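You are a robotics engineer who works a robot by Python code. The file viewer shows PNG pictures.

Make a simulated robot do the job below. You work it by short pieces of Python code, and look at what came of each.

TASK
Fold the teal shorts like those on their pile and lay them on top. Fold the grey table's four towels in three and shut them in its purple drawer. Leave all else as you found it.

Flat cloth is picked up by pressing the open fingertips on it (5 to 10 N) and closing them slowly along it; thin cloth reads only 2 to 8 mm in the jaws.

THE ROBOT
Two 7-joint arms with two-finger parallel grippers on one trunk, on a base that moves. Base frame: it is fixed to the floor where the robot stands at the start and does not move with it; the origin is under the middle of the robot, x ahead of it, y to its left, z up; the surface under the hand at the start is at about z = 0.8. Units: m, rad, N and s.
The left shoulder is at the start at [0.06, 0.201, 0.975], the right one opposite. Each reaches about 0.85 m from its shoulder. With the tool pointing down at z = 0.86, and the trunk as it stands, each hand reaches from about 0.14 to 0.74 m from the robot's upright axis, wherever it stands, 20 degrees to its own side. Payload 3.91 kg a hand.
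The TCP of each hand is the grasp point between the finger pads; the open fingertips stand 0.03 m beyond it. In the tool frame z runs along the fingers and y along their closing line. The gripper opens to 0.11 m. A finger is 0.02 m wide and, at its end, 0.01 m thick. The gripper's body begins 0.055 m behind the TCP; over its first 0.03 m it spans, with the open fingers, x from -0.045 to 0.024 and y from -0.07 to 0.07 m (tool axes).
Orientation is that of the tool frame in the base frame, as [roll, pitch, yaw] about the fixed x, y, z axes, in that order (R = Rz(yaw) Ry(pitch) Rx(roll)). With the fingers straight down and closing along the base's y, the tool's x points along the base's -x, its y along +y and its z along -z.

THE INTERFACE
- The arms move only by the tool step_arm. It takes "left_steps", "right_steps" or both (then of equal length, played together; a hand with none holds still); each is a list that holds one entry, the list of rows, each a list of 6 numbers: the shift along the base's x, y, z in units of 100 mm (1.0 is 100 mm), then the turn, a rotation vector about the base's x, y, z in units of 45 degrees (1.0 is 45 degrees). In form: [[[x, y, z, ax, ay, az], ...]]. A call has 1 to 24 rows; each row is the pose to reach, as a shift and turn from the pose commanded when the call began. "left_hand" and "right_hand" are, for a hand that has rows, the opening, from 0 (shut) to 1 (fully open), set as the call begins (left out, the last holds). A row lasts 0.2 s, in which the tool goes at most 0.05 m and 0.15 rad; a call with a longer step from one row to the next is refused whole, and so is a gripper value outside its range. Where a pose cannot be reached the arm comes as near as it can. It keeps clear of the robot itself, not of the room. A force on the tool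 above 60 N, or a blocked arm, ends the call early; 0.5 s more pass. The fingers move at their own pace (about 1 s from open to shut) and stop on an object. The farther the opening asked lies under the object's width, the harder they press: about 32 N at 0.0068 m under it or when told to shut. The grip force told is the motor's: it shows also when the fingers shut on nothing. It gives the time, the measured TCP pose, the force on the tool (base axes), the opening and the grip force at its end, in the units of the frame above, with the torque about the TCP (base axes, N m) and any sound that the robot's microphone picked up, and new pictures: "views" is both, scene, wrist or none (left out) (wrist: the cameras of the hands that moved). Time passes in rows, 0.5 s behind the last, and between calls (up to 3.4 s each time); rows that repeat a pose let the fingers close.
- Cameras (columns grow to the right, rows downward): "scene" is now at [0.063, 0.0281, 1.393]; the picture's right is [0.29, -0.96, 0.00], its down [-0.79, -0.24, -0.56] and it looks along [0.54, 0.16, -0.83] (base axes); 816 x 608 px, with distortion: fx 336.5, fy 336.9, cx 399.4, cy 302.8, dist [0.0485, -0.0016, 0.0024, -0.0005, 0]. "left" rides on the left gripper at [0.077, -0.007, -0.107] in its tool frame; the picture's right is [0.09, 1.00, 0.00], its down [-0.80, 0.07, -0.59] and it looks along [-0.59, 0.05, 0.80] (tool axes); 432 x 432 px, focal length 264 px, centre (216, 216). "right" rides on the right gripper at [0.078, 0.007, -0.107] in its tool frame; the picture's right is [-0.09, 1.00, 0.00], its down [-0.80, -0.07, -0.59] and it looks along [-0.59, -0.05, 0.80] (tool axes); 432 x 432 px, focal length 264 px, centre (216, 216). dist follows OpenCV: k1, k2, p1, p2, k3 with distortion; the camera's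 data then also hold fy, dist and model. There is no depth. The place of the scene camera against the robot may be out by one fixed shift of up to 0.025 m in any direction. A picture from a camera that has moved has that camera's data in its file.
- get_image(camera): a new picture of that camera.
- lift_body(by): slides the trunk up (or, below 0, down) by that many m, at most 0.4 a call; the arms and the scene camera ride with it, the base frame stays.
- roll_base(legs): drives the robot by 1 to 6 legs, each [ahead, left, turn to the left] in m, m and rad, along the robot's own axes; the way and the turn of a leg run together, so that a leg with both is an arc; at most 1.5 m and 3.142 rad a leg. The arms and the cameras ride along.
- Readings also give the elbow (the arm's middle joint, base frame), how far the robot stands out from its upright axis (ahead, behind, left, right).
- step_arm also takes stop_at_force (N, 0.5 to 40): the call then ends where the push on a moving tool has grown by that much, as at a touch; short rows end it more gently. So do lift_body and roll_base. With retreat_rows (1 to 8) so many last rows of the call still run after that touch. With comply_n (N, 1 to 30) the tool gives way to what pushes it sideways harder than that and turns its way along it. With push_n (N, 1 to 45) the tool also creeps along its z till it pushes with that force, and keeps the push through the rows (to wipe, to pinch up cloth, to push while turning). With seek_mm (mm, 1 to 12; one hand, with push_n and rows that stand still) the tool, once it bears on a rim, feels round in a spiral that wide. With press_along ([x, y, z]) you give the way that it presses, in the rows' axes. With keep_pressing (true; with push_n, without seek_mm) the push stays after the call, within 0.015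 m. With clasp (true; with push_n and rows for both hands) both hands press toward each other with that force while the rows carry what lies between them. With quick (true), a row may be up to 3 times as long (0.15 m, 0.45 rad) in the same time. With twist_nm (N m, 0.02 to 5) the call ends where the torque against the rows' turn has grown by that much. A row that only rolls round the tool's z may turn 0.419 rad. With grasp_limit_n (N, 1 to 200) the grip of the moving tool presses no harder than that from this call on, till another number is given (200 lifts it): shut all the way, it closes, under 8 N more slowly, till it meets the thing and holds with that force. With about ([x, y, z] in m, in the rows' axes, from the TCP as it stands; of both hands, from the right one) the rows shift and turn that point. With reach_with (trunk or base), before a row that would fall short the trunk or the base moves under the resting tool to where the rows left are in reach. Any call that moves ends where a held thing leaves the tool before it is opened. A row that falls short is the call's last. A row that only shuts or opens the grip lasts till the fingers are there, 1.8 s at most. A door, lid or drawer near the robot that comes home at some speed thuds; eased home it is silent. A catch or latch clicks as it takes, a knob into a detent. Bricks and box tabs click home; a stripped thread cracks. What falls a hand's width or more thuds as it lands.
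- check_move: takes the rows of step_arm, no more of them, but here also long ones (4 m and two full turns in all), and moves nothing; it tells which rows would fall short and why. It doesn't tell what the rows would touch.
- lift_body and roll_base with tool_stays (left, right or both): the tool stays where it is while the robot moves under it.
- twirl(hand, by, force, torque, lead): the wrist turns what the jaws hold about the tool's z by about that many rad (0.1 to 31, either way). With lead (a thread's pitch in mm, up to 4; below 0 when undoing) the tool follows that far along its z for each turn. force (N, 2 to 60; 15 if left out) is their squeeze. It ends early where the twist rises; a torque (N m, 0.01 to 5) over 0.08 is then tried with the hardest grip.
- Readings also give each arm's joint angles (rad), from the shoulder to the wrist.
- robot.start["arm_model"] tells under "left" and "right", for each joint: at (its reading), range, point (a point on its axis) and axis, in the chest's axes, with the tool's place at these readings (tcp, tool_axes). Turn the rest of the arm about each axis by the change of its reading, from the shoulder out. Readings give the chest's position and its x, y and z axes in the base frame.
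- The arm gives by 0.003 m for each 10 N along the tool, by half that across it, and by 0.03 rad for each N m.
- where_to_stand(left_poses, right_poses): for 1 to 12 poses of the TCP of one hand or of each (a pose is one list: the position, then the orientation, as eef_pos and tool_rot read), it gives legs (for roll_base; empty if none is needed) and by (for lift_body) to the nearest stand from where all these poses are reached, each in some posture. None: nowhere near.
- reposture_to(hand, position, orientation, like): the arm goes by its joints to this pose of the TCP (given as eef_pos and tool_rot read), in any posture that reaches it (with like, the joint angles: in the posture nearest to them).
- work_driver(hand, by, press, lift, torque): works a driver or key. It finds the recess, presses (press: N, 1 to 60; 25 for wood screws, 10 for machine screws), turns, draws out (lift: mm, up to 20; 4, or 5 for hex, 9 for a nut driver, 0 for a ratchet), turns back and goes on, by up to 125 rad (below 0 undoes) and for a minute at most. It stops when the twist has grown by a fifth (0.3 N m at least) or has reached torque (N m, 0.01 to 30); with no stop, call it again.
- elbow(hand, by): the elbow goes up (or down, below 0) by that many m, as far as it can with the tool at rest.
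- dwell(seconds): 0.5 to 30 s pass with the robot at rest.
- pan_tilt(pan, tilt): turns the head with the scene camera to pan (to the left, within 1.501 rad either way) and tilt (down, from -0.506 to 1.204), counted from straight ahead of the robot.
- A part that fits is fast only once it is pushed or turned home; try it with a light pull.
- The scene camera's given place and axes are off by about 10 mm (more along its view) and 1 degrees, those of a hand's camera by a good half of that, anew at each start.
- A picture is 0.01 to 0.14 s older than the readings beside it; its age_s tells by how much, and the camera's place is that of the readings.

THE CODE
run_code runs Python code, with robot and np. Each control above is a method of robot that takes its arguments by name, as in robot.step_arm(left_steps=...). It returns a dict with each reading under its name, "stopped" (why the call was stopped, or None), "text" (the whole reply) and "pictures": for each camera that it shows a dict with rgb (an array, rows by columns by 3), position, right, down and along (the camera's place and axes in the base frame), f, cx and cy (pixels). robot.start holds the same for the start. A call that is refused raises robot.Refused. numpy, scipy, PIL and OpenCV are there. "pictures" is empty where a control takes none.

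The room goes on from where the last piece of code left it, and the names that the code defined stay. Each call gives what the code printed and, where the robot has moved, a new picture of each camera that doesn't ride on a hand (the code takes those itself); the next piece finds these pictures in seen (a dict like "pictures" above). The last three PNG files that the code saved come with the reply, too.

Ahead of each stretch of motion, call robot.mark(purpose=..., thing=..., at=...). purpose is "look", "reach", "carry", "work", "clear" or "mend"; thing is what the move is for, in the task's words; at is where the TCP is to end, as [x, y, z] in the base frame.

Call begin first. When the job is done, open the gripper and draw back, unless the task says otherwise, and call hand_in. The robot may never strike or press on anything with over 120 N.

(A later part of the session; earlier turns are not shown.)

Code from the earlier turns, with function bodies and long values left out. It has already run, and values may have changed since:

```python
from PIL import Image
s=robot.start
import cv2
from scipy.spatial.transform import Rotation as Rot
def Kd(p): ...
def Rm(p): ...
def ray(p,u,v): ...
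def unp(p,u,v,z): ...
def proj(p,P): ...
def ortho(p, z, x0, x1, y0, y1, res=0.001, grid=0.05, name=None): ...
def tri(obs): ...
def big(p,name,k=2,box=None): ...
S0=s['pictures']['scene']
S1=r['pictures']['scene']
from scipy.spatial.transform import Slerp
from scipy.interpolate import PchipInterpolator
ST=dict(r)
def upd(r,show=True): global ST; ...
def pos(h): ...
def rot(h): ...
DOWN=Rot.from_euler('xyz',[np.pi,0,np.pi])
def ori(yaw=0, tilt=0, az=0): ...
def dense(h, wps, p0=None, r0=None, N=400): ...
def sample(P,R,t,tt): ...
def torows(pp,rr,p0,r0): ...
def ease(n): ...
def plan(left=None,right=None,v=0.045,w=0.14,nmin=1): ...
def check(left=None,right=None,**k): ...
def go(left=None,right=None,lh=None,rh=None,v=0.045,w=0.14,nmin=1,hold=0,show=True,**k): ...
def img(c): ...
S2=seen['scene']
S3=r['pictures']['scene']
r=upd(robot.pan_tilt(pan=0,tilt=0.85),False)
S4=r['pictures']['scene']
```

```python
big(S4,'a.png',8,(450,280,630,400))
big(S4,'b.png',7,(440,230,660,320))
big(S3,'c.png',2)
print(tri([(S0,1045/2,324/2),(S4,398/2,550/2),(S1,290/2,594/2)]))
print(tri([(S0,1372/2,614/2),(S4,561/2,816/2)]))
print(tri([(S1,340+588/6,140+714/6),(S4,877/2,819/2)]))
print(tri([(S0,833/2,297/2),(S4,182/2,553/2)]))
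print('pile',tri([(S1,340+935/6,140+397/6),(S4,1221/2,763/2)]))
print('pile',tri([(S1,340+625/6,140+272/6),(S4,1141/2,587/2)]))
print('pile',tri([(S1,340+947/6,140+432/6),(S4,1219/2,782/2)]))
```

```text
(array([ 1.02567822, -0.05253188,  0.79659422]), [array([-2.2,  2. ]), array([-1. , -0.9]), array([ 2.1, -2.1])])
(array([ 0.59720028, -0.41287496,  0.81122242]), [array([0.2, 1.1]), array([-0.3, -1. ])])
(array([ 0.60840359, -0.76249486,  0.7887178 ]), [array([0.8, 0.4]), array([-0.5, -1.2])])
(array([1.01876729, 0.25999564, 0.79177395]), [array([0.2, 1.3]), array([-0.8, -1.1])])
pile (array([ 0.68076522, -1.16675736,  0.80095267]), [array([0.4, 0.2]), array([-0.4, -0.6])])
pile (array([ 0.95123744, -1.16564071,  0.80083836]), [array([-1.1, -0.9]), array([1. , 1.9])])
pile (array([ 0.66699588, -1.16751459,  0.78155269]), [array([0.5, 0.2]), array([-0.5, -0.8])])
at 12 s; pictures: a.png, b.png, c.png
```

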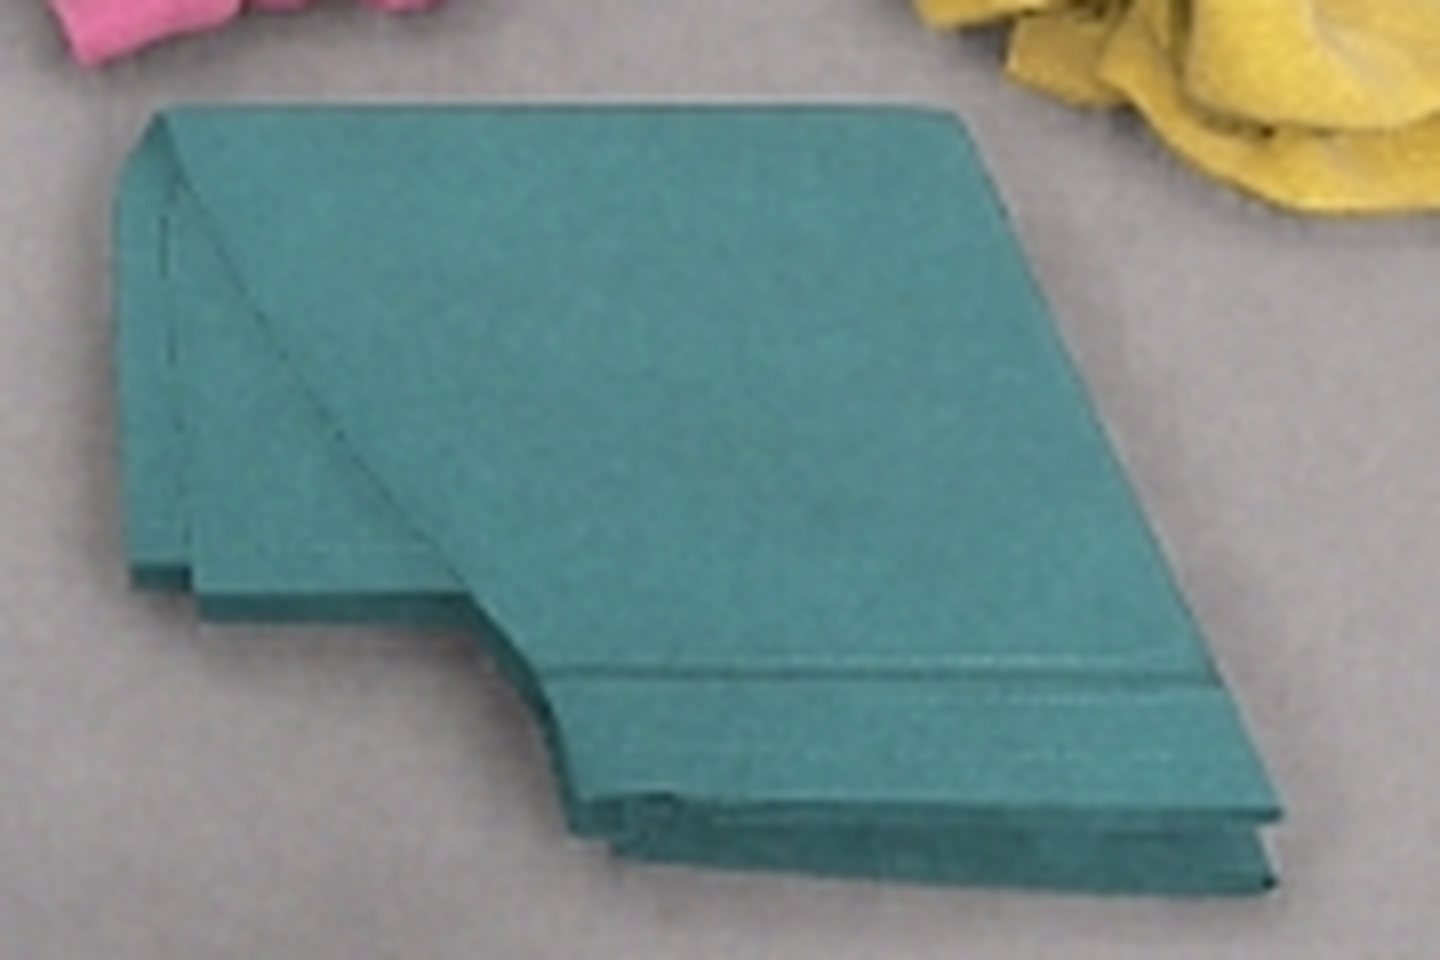

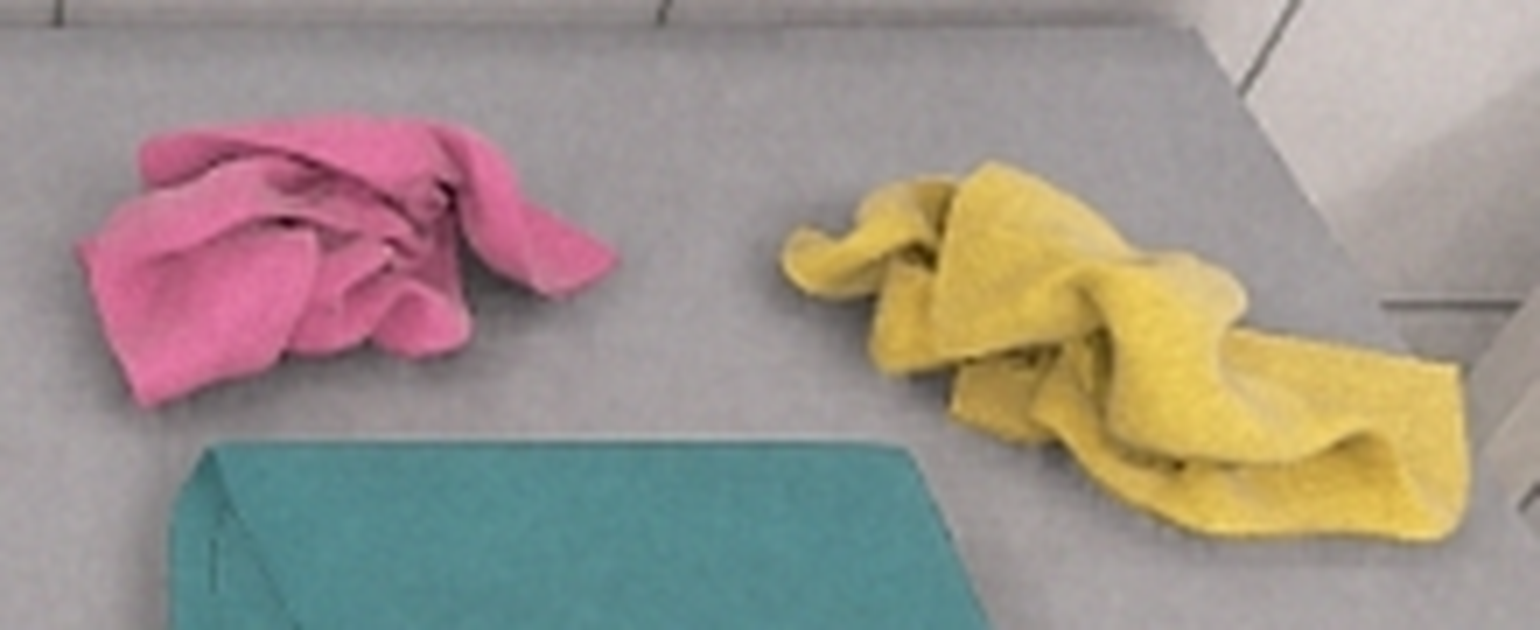

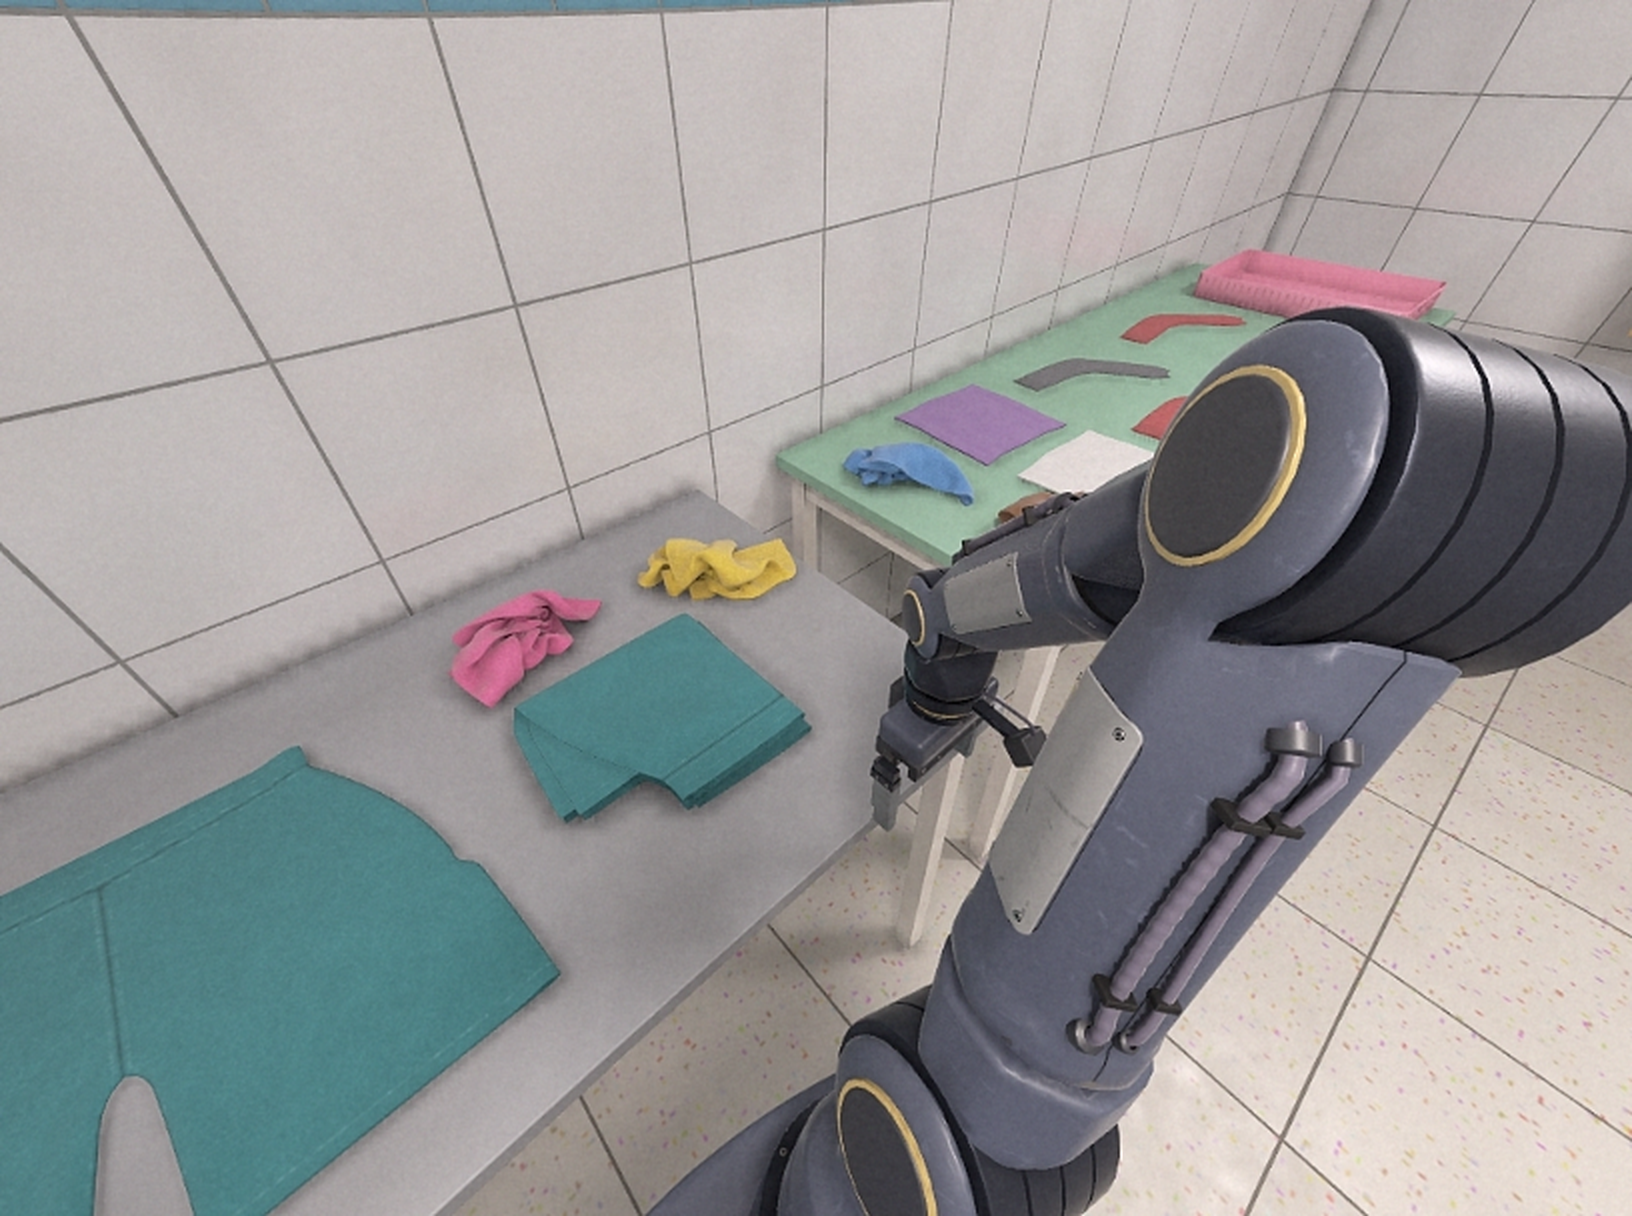

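```python
def tips(P,R,w):
    out=[]
    for sgn in(1,-1):
        for dx in(-0.01,0.01):
            for dy in(0,0.01):
                out.append(np.array(P)+R.apply([dx,sgn*(w/2+dy),0.03]))
    return np.array(out)
def tipcrop(p,P,R,w,k=8,half=(55,35)):
    uv=proj(p,tips(P,R,w)); c=uv.mean(0).astype(int)
    box=(c[0]-half[0],c[1]-half[1],c[0]+half[0],c[1]+half[1])
    im=np.array(Image.fromarray(p['rgb']).crop(box).resize((2*half[0]*k,2*half[1]*k),Image.BICUBIC))
    for q in uv: cv2.circle(im,(int((q[0]+.5-box[0])*k),int((q[1]+.5-box[1])*k)),3,(255,0,0),-1)
    cv2.putText(im,str(box),(5,15),0,0.5,(255,255,0),1)
    return im
E=lambda e:Rot.from_euler('xyz',e)
a=[tipcrop(S0,s['left_eef_pos'],E(s['left_tool_rot']),0.11),tipcrop(S0,s['right_eef_pos'],E(s['right_tool_rot']),0.11),
   tipcrop(S1,s['right_eef_pos'],E(s['right_tool_rot']),0.11),tipcrop(S3,pos('right'),rot('right'),0.11),
   tipcrop(S4,pos('left'),rot('left'),0.11),tipcrop(S4,pos('right'),rot('right'),0.11)]
Image.fromarray(np.vstack([np.hstack(a[0:2]),np.hstack(a[2:4]),np.hstack(a[4:6])])).save('a.png')
```

```text
at 12 s; pictures: a.png
```

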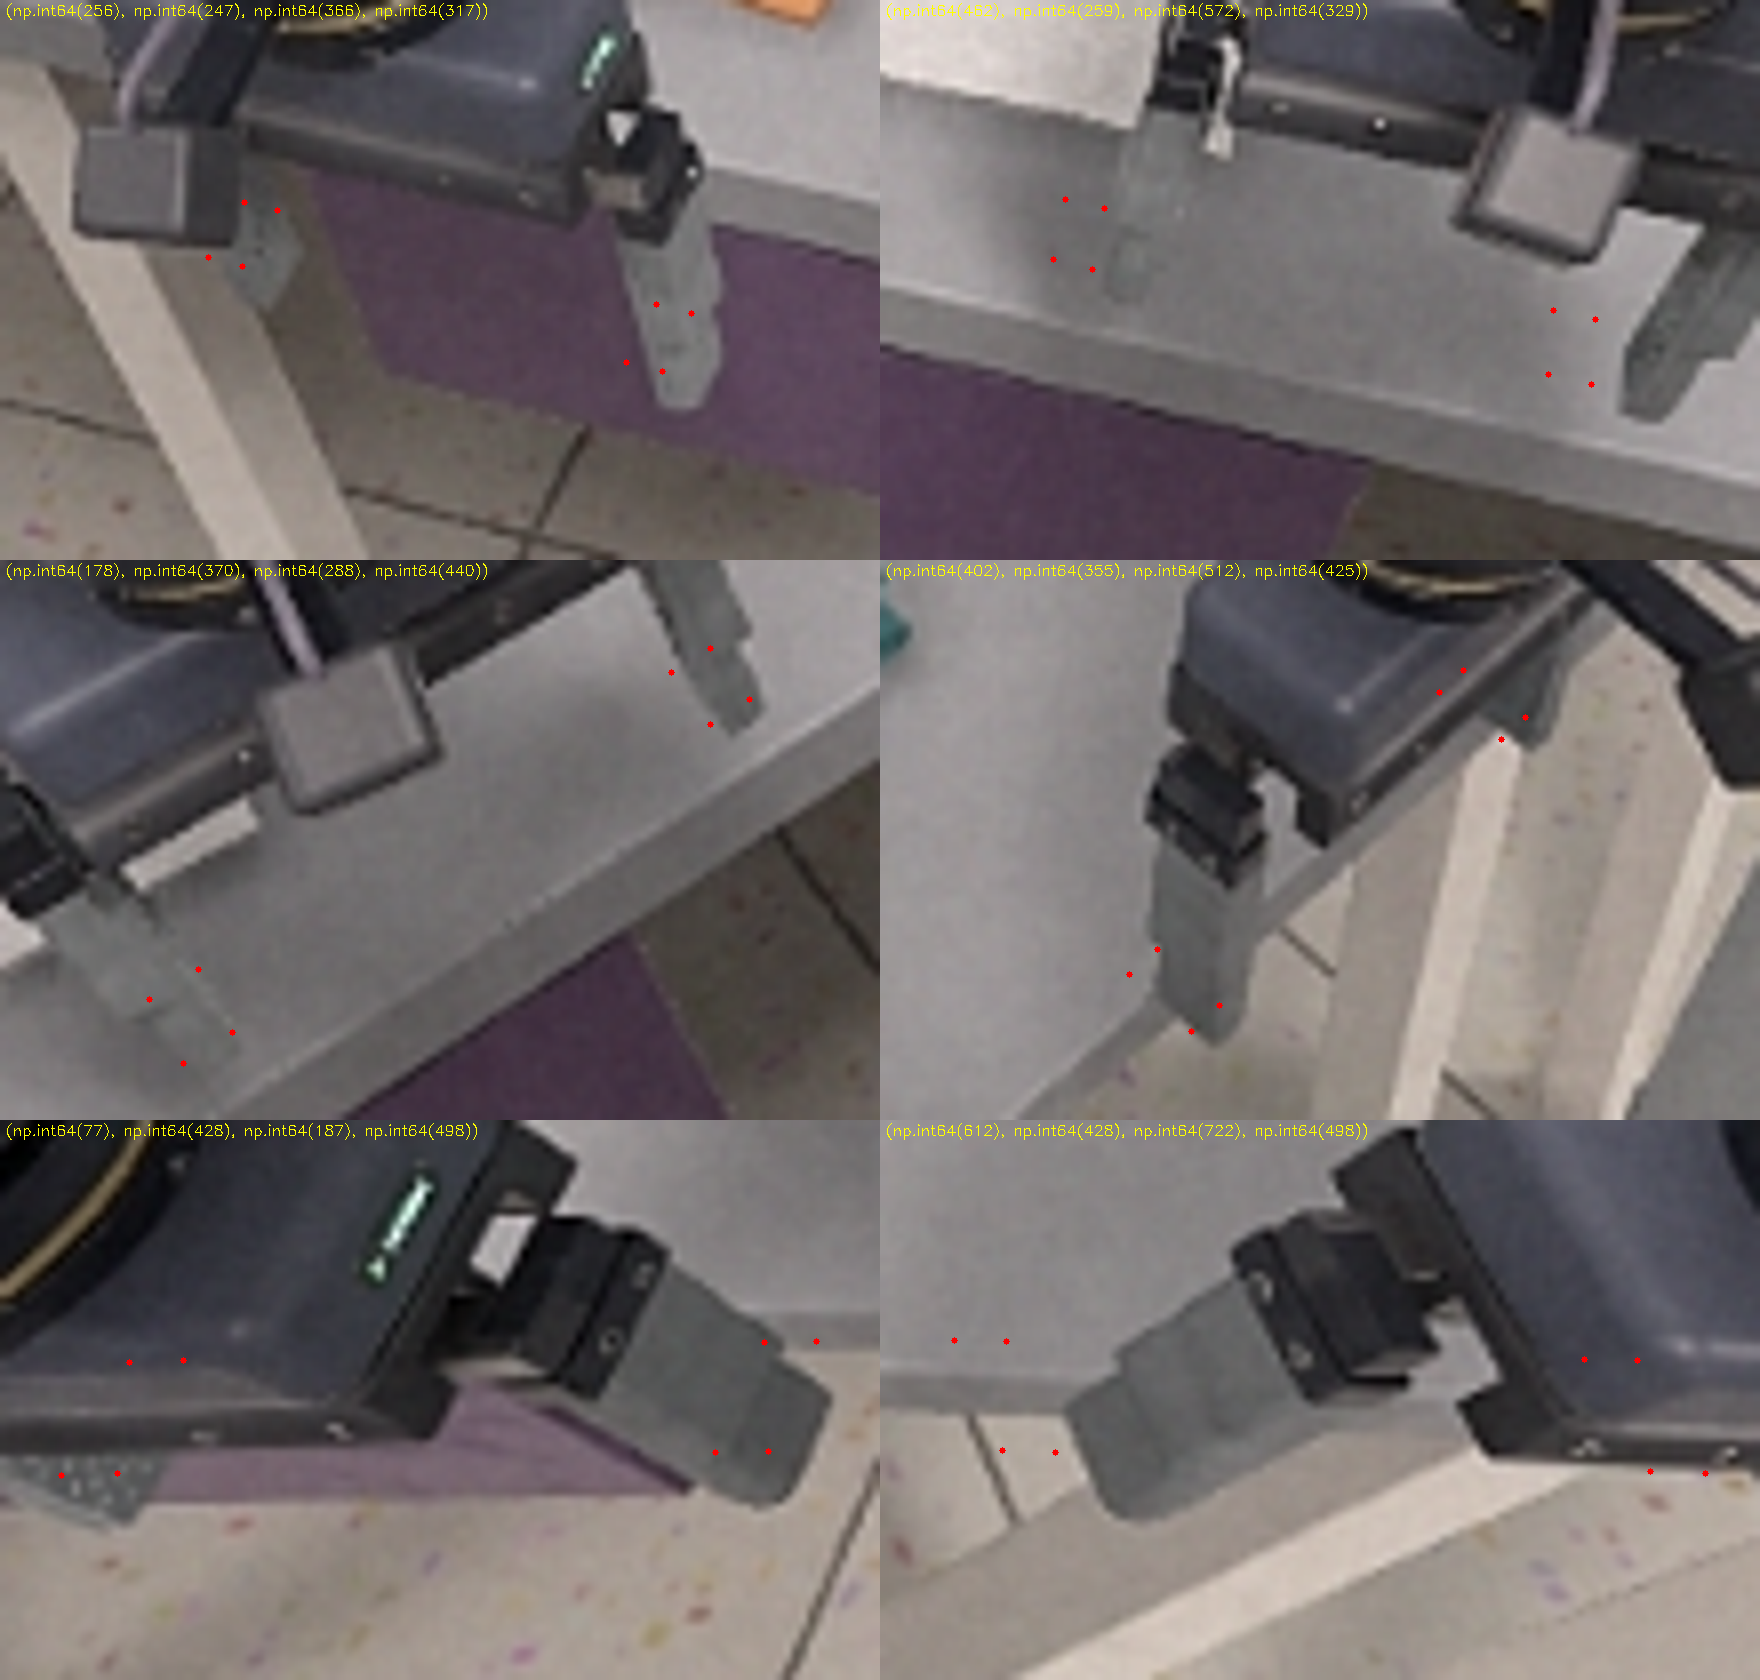

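```python
from scipy.optimize import least_squares
def corr(p,x,hd):
    q=dict(p); R=Rm(p)
    q['position']=np.array(p['position'])+R.T@x[3:6]+Rot.from_euler('z',hd).apply(x[6:9])
    R2=Rot.from_rotvec(x[:3]).as_matrix()@R
    q['right'],q['down'],q['along']=R2
    return q
FT=[]
def addft(p,hd,P,R,loc,box,ox,oy,u,v,k=8):
    FT.append((p,hd,np.array(P)+R.apply(loc),np.array([box[0]+(u-ox)/k-.5,box[1]+(v-oy)/k-.5])))
Pl,Rl,Pr,Rr=s['left_eef_pos'],E(s['left_tool_rot']),s['right_eef_pos'],E(s['right_tool_rot'])
addft(S0,0,Pl,Rl,[.009,-.059,.03],(256,247),0,0,684,408)
addft(S0,0,Pl,Rl,[.009,.055,.03],(256,247),0,0,263,312)
addft(S0,0,Pr,Rr,[.009,.059,.03],(462,259),880,0,1128,303)
addft(S0,0,Pr,Rr,[.009,-.059,.03],(462,259),880,0,1643,420)
addft(S1,0,Pr,Rr,[.009,-.059,.03],(178,370),0,560,750,725)
addft(S3,.013,pos('right'),rot('right'),[.009,.059,.03],(402,355),880,560,1228,1037)
addft(S3,.013,pos('right'),rot('right'),[.009,-.059,.03],(402,355),880,560,1542,740)
addft(S4,.013,pos('left'),rot('left'),[.009,-.055,.03],(77,428),0,1120,785,1503)
addft(S4,.013,pos('left'),rot('left'),[-.009,-.055,.03],(77,428),0,1120,832,1395)
addft(S4,.013,pos('left'),rot('left'),[.009,.055,.03],(77,428),0,1120,135,1525)
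addft(S4,.013,pos('right'),rot('right'),[-.009,.055,.03],(612,428),880,1120,1063,1410)
addft(S4,.013,pos('right'),rot('right'),[.009,.055,.03],(612,428),880,1120,1115,1520)
views=[(S0,0),(S1,0),(S2,0),(S3,.013),(S4,.013)]
sift=cv2.SIFT_create(contrastThreshold=0.015)
KP=[]
for p,_ in views:
    g=cv2.resize(cv2.cvtColor(p['rgb'],cv2.COLOR_RGB2GRAY),None,fx=2,fy=2,interpolation=cv2.INTER_CUBIC)
    k,d=sift.detectAndCompute(g,None); KP.append(((np.array([a.pt for a in k])+.5)/2-.5,d))
M=[]
for i in range(5):
  for j in range(i+1,5):
    m=cv2.BFMatcher().knnMatch(KP[i][1],KP[j][1],k=2); c=0
    for a,b in m:
        if a.distance<0.72*b.distance:
            u,v=KP[i][0][a.queryIdx],KP[j][0][a.trainIdx]
            P,e=tri([(views[i][0],*u),(views[j][0],*v)])
            if np.abs(e).max()<5 and np.linalg.norm(P-views[i][0]['position'])>0.65: M.append((i,j,u,v)); c+=1
    print(i,j,c)
def rays(p,uv):
    K,d=Kd(p); n=cv2.undistortPoints(np.array(uv,float).reshape(-1,1,2),K,d)[:,0]
    r=np.c_[n,np.ones(len(n))]@Rm(p); return r/np.linalg.norm(r,axis=1)[:,None]
def res(x):
    out=[x[:3]/0.012,x[3:6]/0.008,x[6:9]/0.012]
    for p,hd,P,uv in FT: out.append((proj(corr(p,x,hd),P)[0]-uv)/0.8)
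    V=[corr(p,x,hd) for p,hd in views]
    for i in range(5):
      for j in range(i+1,5):
        mm=[m for m in M if m[0]==i and m[1]==j]
        if not mm: continue
        a=rays(V[i],[m[2] for m in mm]);b=rays(V[j],[m[3] for m in mm]); t=V[j]['position']-V[i]['position']
        n=np.cross(t,a); n/=np.linalg.norm(n,axis=1)[:,None]
        out.append((n*b).sum(1)*337/1.0/max(1,np.sqrt(len(mm)/15)))
    return np.concatenate(out)
f=least_squares(res,np.zeros(9),loss='soft_l1',x_scale=0.01); XC=f.x
print(np.round(XC,4), np.round(f.fun[9:33],1), np.median(np.abs(f.fun[33:])))
C0,C1,C2,C3,C4=[corr(p,XC,hd) for p,hd in views]
print(tri([(C0,1045/2,324/2),(C4,398/2,550/2),(C1,290/2,594/2)]))
print(tri([(C0,1372/2,614/2),(C4,561/2,816/2)]))
print(tri([(C1,340+588/6,140+714/6),(C4,877/2,819/2)]))
print(tri([(C0,833/2,297/2),(C4,182/2,553/2)]))
print('pile',tri([(C1,340+935/6,140+397/6),(C4,1221/2,763/2)]))
print('pile',tri([(C1,340+625/6,140+272/6),(C4,1141/2,587/2)]))
print('pile',tri([(C1,340+947/6,140+432/6),(C4,1219/2,782/2)]))
```

```text
0 1 18
0 2 12
0 3 0
0 4 6
1 2 557
1 3 30
1 4 23
2 3 39
2 4 26
3 4 77
[-0.0128  0.012  -0.0028  0.009  -0.004   0.0038 -0.003   0.0108 -0.0012] [-0.5  0.7  3.1  0.2 -0.3  0.8 -2.8  0.2  0.2  1.1  0.1 -0.4 -1.5  1.6
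 -4.3 -0.9 -4.6  0.3  4.8 -1.4  5.  -0.1  4.3 -1.2] 0.03962386221451952
(array([ 1.03318305, -0.03979982,  0.80841009]), [array([-0.2,  0.8]), array([-0.1, -0.1]), array([-0.3, -0.6])])
(array([ 0.61039208, -0.39819608,  0.80746843]), [array([0.1, 0.6]), array([-0.2, -0.5])])
(array([ 0.61202983, -0.74951153,  0.80632458]), [array([0.4, 0.2]), array([-0.3, -0.6])])
(array([1.02653059, 0.276868  , 0.80536802]), [array([0. , 0.3]), array([-0.2, -0.3])])
pile (array([ 0.67913331, -1.13719307,  0.82592195]), [array([0.2, 0.1]), array([-0.1, -0.3])])
pile (array([ 0.94092722, -1.13396653,  0.82992975]), [array([-0.9, -0.7]), array([0.8, 1.7])])
pile (array([ 0.66615885, -1.13804326,  0.8067396 ]), [array([0.2, 0.1]), array([-0.2, -0.3])])
at 12 s; pictures: none, as the robot has not moved
```

```python
sg=[-1,1,1,-1,-1,1,-1,-1,-1,1,1,1]
def res2(x):
    global FT
    F0=FT
    FT=[(p,hd,P+np.array([0,g*x[9],0]),uv) for (p,hd,P,uv),g in zip(F0,sg)]
    o=res(x[:9]); FT=F0
    return np.r_[o,x[9]/0.01]
f=least_squares(res2,np.r_[XC,0],loss='soft_l1',x_scale=0.01); XC=f.x[:9]
print(np.round(f.x,4), np.round(f.fun[9:33],1))
C0,C1,C2,C3,C4=[corr(p,XC,hd) for p,hd in views]
print(tri([(C0,1045/2,324/2),(C4,398/2,550/2),(C1,290/2,594/2)]))
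print(tri([(C0,1372/2,614/2),(C4,561/2,816/2)]))
print(tri([(C1,340+588/6,140+714/6),(C4,877/2,819/2)]))
print('pile',tri([(C1,340+935/6,140+397/6),(C4,1221/2,763/2)]))
def sc(p=None): return corr(img('scene') if p is None else p,XC,ST['robot x, y, heading'][2])
ortho(C4,0.805,0.45,1.3,-1.45,0.0,res=0.001,grid=0.05,name='o.png');
ortho(C4,0.828,0.6,1.05,-1.25,-0.75,res=0.0005,grid=0.05,name='o2.png');
```

```text
[-0.0134  0.0125 -0.0033  0.0099 -0.0036  0.0045 -0.0031  0.0107 -0.0009
  0.0045] [ 1.6  1.4  0.4 -0.2 -3.4  0.2  0.   0.9  2.4 -0.3 -2.3  1.7 -0.1  0.2
 -1.2 -0.6 -1.6  0.6  0.4 -1.   1.1 -0.1  0.3 -1.2]
(array([ 1.03352663, -0.040382  ,  0.80867465]), [array([-0.2,  0.7]), array([-0.,  0.]), array([-0.4, -0.6])])
(array([ 0.6108462 , -0.39858514,  0.80704015]), [array([0.1, 0.5]), array([-0.1, -0.5])])
(array([ 0.61198324, -0.7499769 ,  0.80669146]), [array([0.4, 0.2]), array([-0.2, -0.5])])
pile (array([ 0.67869397, -1.13693752,  0.82661232]), [array([0.1, 0.1]), array([-0.1, -0.2])])
at 12 s; pictures: o.png, o2.png
```

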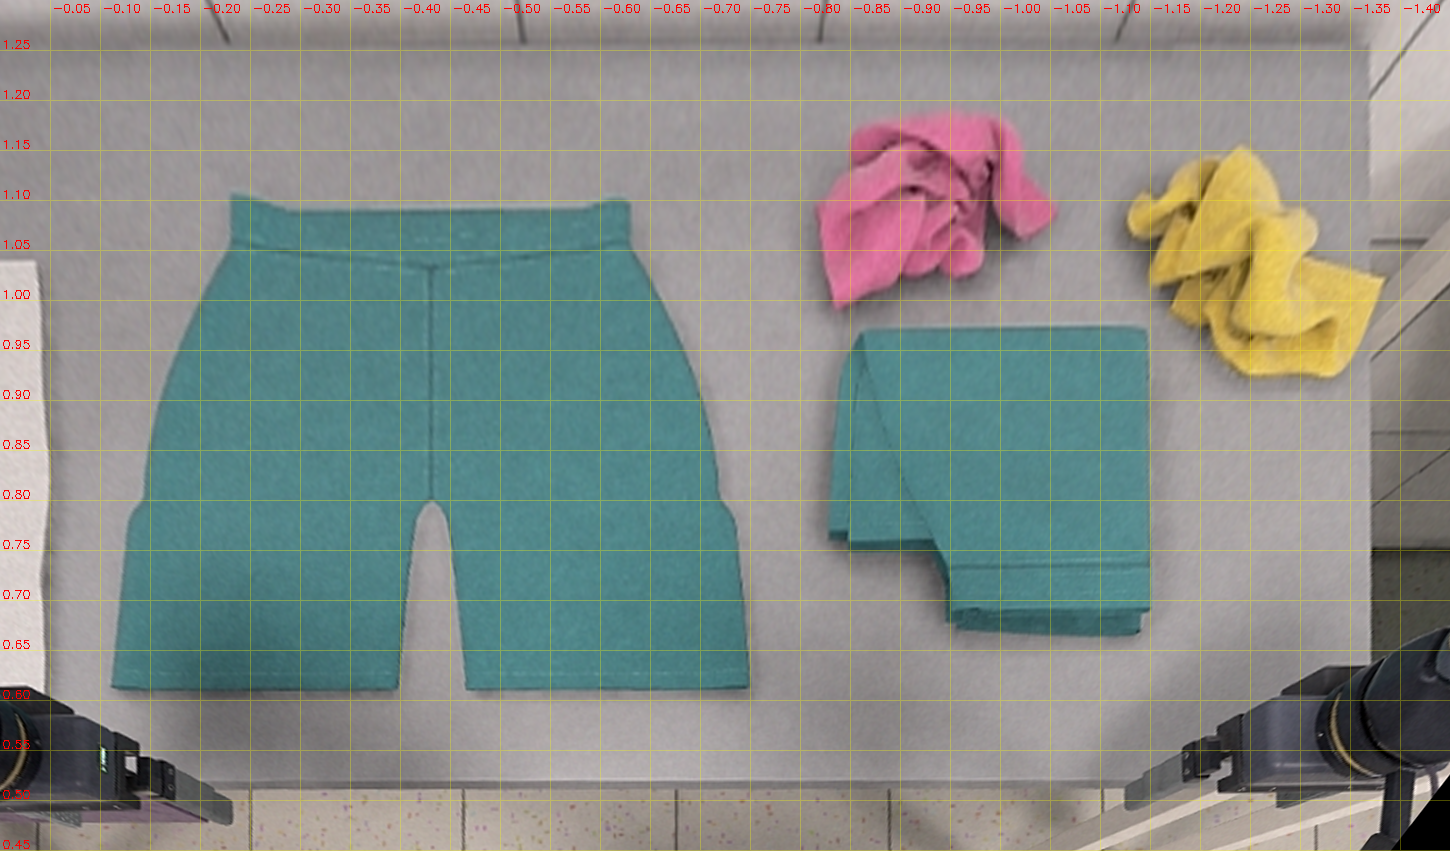

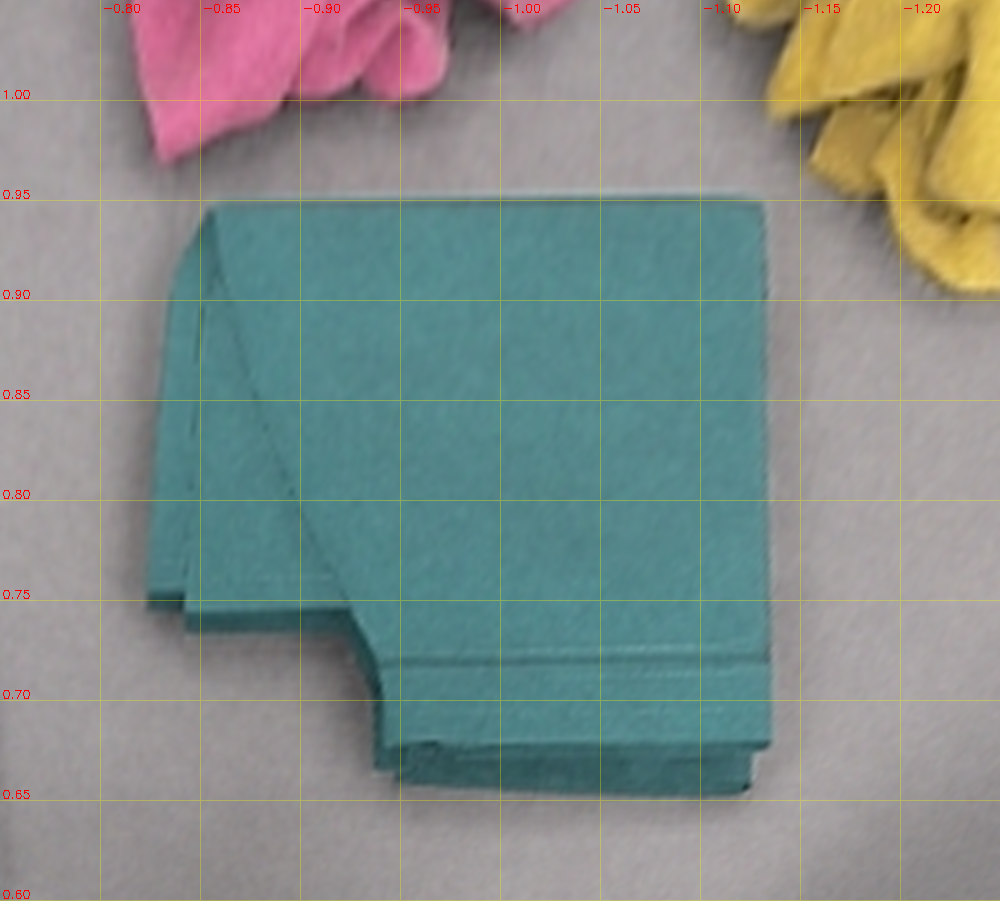

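```python
big(S4,'a.png',3,(150,490,660,608))
b=np.array(ST['robot x, y, heading'])
for uv in[(400,524),(350,527),(300,540),(265,555),(450,527),(500,539),(545,562)]:
    print(uv,[np.round(unp(C4,*uv,z)[:2]-b[:2],3) for z in(0.94,0.87,0.80,0.3)])
for uv in[(320,452),(350,451),(400,455),(450,468),(500,489),(550,523),(578,548),(250,575),(228,606)]:
    print('S0',uv,[np.round(unp(C0,*uv,z)[:2],3) for z in(0.82,0.75,0.68,0.3)])
for uv in[(322,606),(350,580),(385,555),(420,536),(510,486),(540,515)]:
    print('S1',uv,[np.round(unp(C1,*uv,z)[:2],3) for z in(0.82,0.75,0.68,0.3)])
print(ST['trunk travel left (down, up)'])
```

```text
(400, 524) [array([0.172, 0.007]), array([0.183, 0.008]), array([0.195, 0.009]), array([0.276, 0.016])]
(350, 527) [array([0.167, 0.079]), array([0.178, 0.089]), array([0.189, 0.098]), array([0.267, 0.167])]
(300, 540) [array([0.152, 0.148]), array([0.161, 0.165]), array([0.17 , 0.183]), array([0.234, 0.31 ])]
(265, 555) [array([0.135, 0.192]), array([0.142, 0.215]), array([0.149, 0.238]), array([0.2  , 0.403])]
(450, 527) [array([ 0.17 , -0.065]), array([ 0.181, -0.072]), array([ 0.192, -0.08 ]), array([ 0.273, -0.135])]
(500, 539) [array([ 0.158, -0.133]), array([ 0.168, -0.149]), array([ 0.178, -0.165]), array([ 0.249, -0.279])]
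(545, 562) [array([ 0.136, -0.188]), array([ 0.143, -0.211]), array([ 0.15 , -0.234]), array([ 0.202, -0.395])]
S0 (320, 452) [array([0.14, 0.19]), array([0.149, 0.21 ]), array([0.158, 0.23 ]), array([0.206, 0.336])]
S0 (350, 451) [array([0.155, 0.146]), array([0.166, 0.16 ]), array([0.176, 0.174]), array([0.234, 0.251])]
S0 (400, 455) [array([0.172, 0.069]), array([0.185, 0.074]), array([0.197, 0.078]), array([0.267, 0.104])]
S0 (450, 468) [array([ 0.177, -0.009]), array([ 0.19 , -0.014]), array([ 0.204, -0.019]), array([ 0.277, -0.046])]
S0 (500, 489) [array([ 0.172, -0.084]), array([ 0.185, -0.099]), array([ 0.198, -0.113]), array([ 0.267, -0.189])]
S0 (550, 523) [array([ 0.152, -0.154]), array([ 0.163, -0.177]), array([ 0.173, -0.2  ]), array([ 0.229, -0.323])]
S0 (578, 548) [array([ 0.136, -0.19 ]), array([ 0.144, -0.217]), array([ 0.153, -0.244]), array([ 0.198, -0.391])]
S0 (250, 575) [array([-0.017,  0.214]), array([-0.027,  0.237]), array([-0.038,  0.259]), array([-0.094,  0.381])]
S0 (228, 606) [array([-0.049,  0.224]), array([-0.063,  0.248]), array([-0.078,  0.272]), array([-0.156,  0.4  ])]
S1 (322, 606) [array([ 0.174, -0.047]), array([ 0.189, -0.044]), array([ 0.204, -0.041]), array([ 0.284, -0.022])]
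S1 (350, 580) [array([ 0.17 , -0.089]), array([ 0.184, -0.09 ]), array([ 0.198, -0.092]), array([ 0.276, -0.1  ])]
S1 (385, 555) [array([ 0.158, -0.141]), array([ 0.171, -0.148]), array([ 0.183, -0.156]), array([ 0.253, -0.197])]
S1 (420, 536) [array([ 0.14 , -0.193]), array([ 0.15 , -0.206]), array([ 0.161, -0.22 ]), array([ 0.218, -0.295])]
S1 (510, 486) [array([ 0.089, -0.348]), array([ 0.093, -0.38 ]), array([ 0.098, -0.412]), array([ 0.123, -0.586])]
S1 (540, 515) [array([ 0.036, -0.347]), array([ 0.034, -0.379]), array([ 0.033, -0.411]), array([ 0.024, -0.584])]
[-0.539, 0.051]
at 12 s; pictures: a.png
```

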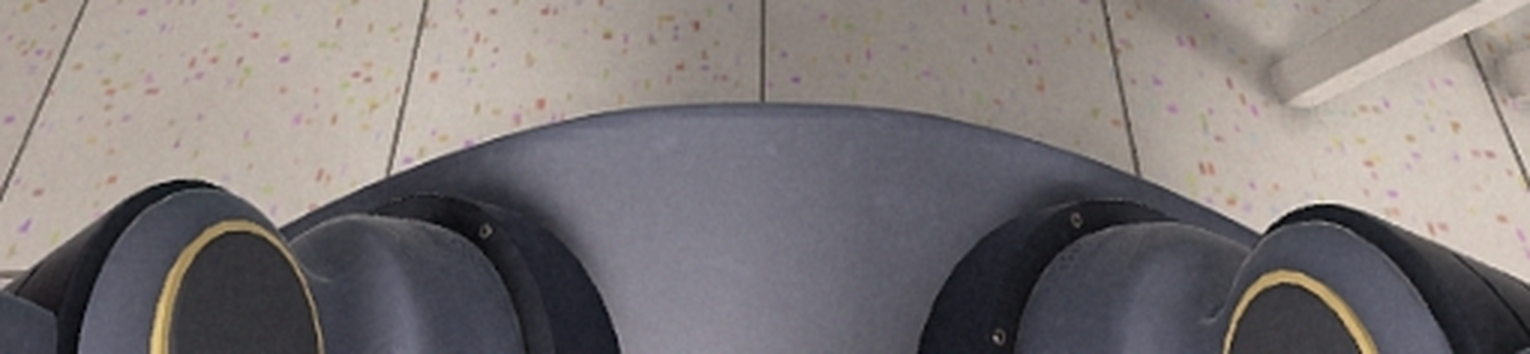

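```python
def base(): return np.array(ST['robot x, y, heading'],float)
def tocur(B,P,R):
    b=base(); Z=Rot.from_euler('z',b[2]-B[2])
    return Z.apply(np.array(P,float)-[B[0],B[1],0])+[b[0],b[1],0], Z*R
def vcheck(seq,dz=0):
    # seq: list of (B,(Pl,Rl) or None,(Pr,Rr) or None); judged relative to the robot
    rows={'left':[],'right':[]}
    for B,l,r in seq:
        for h,x in(('left',l),('right',r)):
            if x is None: rows[h].append(rows[h][-1] if rows[h] else [0.]*6); continue
            P,R=tocur(B,np.array(x[0])-[0,0,dz],x[1])
            rows[h].append(list(map(float,np.r_[(P-pos(h))/0.1,(R*rot(h).inv()).as_rotvec()/(np.pi/4)])))
    try:
        c=robot.check_move(left_steps=[rows['left']],right_steps=[rows['right']]); print(c['text']); return c
    except robot.Refused as e: print('refused',e)
def at_tip(T,R): return (np.array(T,float)-R.apply([0,0,0.03]),R)
ZT=0.803
def chest_clear(B):
    pts=np.array([[.197,0],[.19,.09],[.175,.175],[.15,.237],[.05,.27],[-.08,.27]]);pts=np.vstack([pts,pts*[1,-1]])
    return 0.518-(B[0]+(pts[:,0]*np.cos(B[2])-pts[:,1]*np.sin(B[2])).max())
def foldseq(B1,B2,tf0,tn0,Rf1,Rn1):
    Rf0=ori(0,tf0,0);Rn0=ori(0,tn0,0)
    sl=lambda a,b,t:Slerp([0,1],Rot.concatenate([a,b]))(t)
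    dy=B2[1]-B1[1]
    return [(B1,at_tip([1.0,-0.60,ZT+0.08],Rf0),at_tip([0.66,-0.715,ZT+0.08],Rn0)),
    (B1,at_tip([1.02,-0.615,ZT],Rf0),at_tip([0.66,-0.715,ZT],Rn0)),
    (B1,at_tip([1.02,-0.56,ZT+0.11],sl(Rf0,Rf1,.4)),at_tip([0.67,-0.60,ZT+0.19],sl(Rn0,Rn1,.4))),
    (B2,at_tip([1.02,-0.29,ZT+0.07],sl(Rf0,Rf1,.8)),at_tip([0.665,-0.24,ZT+0.14],sl(Rn0,Rn1,.8))),
    (B2,at_tip([1.02,-0.25,ZT+0.02],Rf1),at_tip([0.66,-0.15,ZT+0.02],Rn1))]
for B1,dy in[((0.245,-0.44,np.radians(-35)),0.27),((0.24,-0.42,np.radians(-45)),0.27)]:
    B2=(B1[0],B1[1]+dy,B1[2]); print(B1,chest_clear(B1))
    for Rn1 in(ori(0,35,-40),ori(0,30,0),ori(0,45,-70)):
        c=vcheck(foldseq(B1,B2,25,0,ori(0,45,-70),Rn1))
print(c)
```

```text
(0.245, -0.44, np.float64(-0.6108652381980153)) 0.014189577941453368
right hand would fall short: row 5 (row 5: the arm would meet the other arm; short by 0.037 m and 0.035 rad; the last pose is in reach with the trunk moved by -0.05 m; with reach_with the robot looks for a place from which the rows are in reach)
every row is in reach
every row is in reach
(0.24, -0.42, np.float64(-0.7853981633974483)) 0.004349675680806131
right hand would fall short: row 5 (row 5: the arm would meet the other arm; short by 0.056 m and 0.052 rad; the last pose is in reach with the trunk moved by -0.05 m; with reach_with the robot looks for a place from which the rows are in reach)
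right hand would fall short: row 5 (row 5: the arm would meet the robot's body; short by 0.026 m and 0.017 rad; the last pose is in reach with the trunk moved by -0.05 m; with reach_with the robot looks for a place from which the rows are in reach)
right hand would fall short: row 5 (row 5: the arm would meet the other arm; short by 0.094 m and 0.105 rad; another posture of the arm reaches the last pose; with reach_with the robot looks for a place from which the rows are in reach)
{'stopped': None, 'text': 'right hand would fall short: row 5 (row 5: the arm would meet the other arm; short by 0.094 m and 0.105 rad; another posture of the arm reaches the last pose; with reach_with the robot looks for a place from which the rows are in reach)', 'right hand would fall short': 'row 5 (row 5: the arm would meet the other arm; short by 0.094 m and 0.105 rad; another posture of the arm reaches the last pose; with reach_with the robot looks for a place from which the rows are in reach)', 'pictures': {}}
at 12 s; pictures: scene
```

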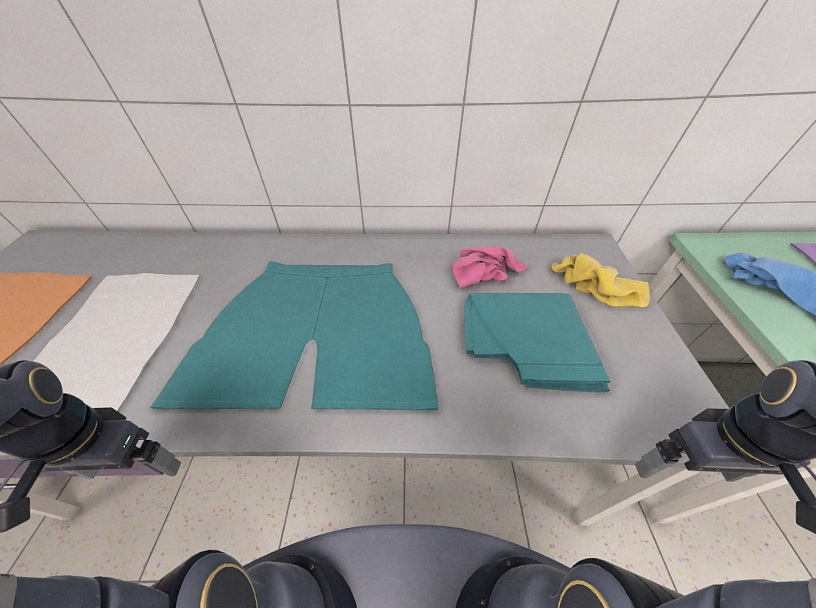

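```python
def leg_to(B,b=None):
    b=base() if b is None else np.array(b); th=B[2]-b[2]
    d=Rot.from_euler('z',-b[2]).apply([B[0]-b[0],B[1]-b[1],0])[:2]
    if abs(th)>1e-4:
        V=np.array([[np.sin(th),-(1-np.cos(th))],[1-np.cos(th),np.sin(th)]])/th; d=np.linalg.solve(V,d)
    return [float(d[0]),float(d[1]),float(th)]
B1=(0.238,-0.45,np.radians(-35))
vcheck(foldseq(B1,(B1[0],B1[1]+0.28,B1[2]),25,0,ori(0,45,-70),ori(0,45,-70)))
print(leg_to(B1))
robot.mark(purpose='reach',thing='the teal shorts',at=[1.01,-0.615,0.83])
r=upd(robot.roll_base(legs=[leg_to(B1)]))
```

```text
every row is in reach
[-0.037763073064351206, 0.23160132717679424, -0.6238652381980153]
t 14.3 stopped None base [0.2345, -0.454, -0.608] chest z 1.0952
  left [0.6798, -0.254, 0.9767] [3.142, -0.002, 2.529] F [0.5, -0.2, -0.1] w 0.1101 g 0.1 el [0.47, -0.229, 1.412]
  right [0.1975, -0.9418, 0.9756] [3.14, 0.002, 2.531] F [-0.1, -0.3, -0.1] w 0.1101 g 0.0 el [0.106, -0.752, 1.412]
at 14 s; pictures: scene
```

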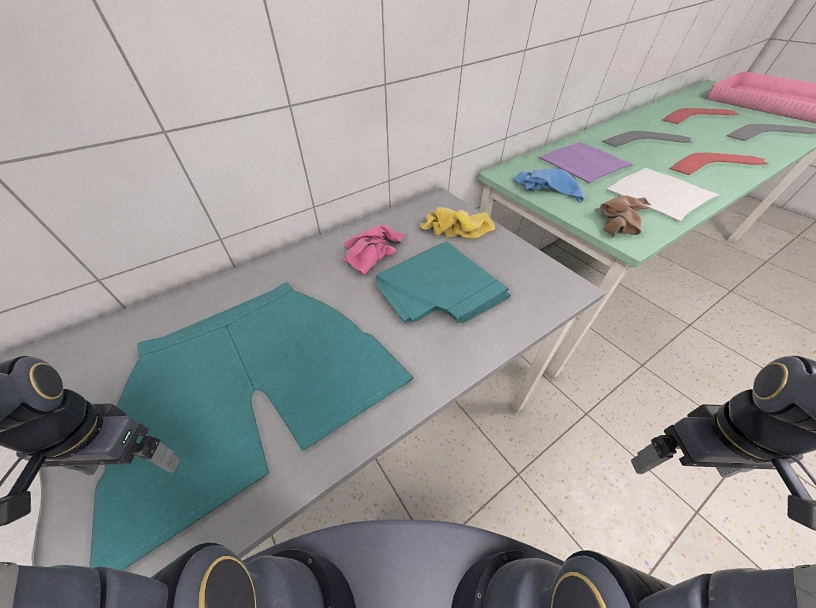

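```python
S5=seen['scene']; C5=sc(S5)
Rf0=ori(0,25,0); Rn0=ori(0,0,0)
TF=np.array([1.02,-0.612,ZT]); TN=np.array([0.66,-0.707,ZT])
Lw=[at_tip([0.90,-0.50,0.93],ori(-12,15,0)),at_tip(TF+[-0.005,0,0.045],Rf0)]
Rw=[at_tip([0.53,-0.78,0.93],ori(-10)),at_tip(TN+[0,0,0.045],Rn0)]
c=check(Lw,Rw)
if 'every row' in c['text']:
    go(Lw,Rw,lh=0.045/0.11,rh=0.045/0.11)
    L1=img('left');R1=img('right')
def hview(p,h,marks=(),k=2):
    im=np.array(Image.fromarray(p['rgb']).resize((432*k,432*k),Image.BICUBIC))
    for q in proj(p,tips(pos(h),rot(h),ST[h+'_gripper_width'])): cv2.circle(im,(int((q[0]+.5)*k),int((q[1]+.5)*k)),2,(255,0,0),-1)
    for m in marks:
        q=proj(p,m)[0]; cv2.circle(im,(int((q[0]+.5)*k),int((q[1]+.5)*k)),4,(255,255,0),1)
    return im
def hands(ml=(),mr=(),name='h.png'):
    global HL,HR
    HL=img('left');HR=img('right')
    Image.fromarray(np.hstack([hview(HL,'left',ml),hview(HR,'right',mr)])).save(name)
hands([TF+[0,d,0] for d in(-.0275,0,.0275)],[TN+[0,d,0] for d in(-.0275,0,.0275)])
```

```text
n 15 every row is in reach
t 18.5 stopped None base [0.2345, -0.454, -0.608] chest z 1.0952
  left [1.0023, -0.6118, 0.8751] [-3.14, 0.435, -3.142] F [0.5, -0.2, -0.5] w 0.0454 g 0.0 el [0.681, -0.467, 1.215]
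  right [0.6603, -0.7068, 0.8784] [-3.142, 0.0, -3.14] F [-0.2, 0.2, 0.0] w 0.0451 g 0.0 el [0.427, -0.747, 1.292]
  ! left joints allow a turn about the tool's z of: [4.014, -2.618]
  ! right joints allow a turn about the tool's z of: [3.665, -3.491]
at 19 s; pictures: scene, h.png
```

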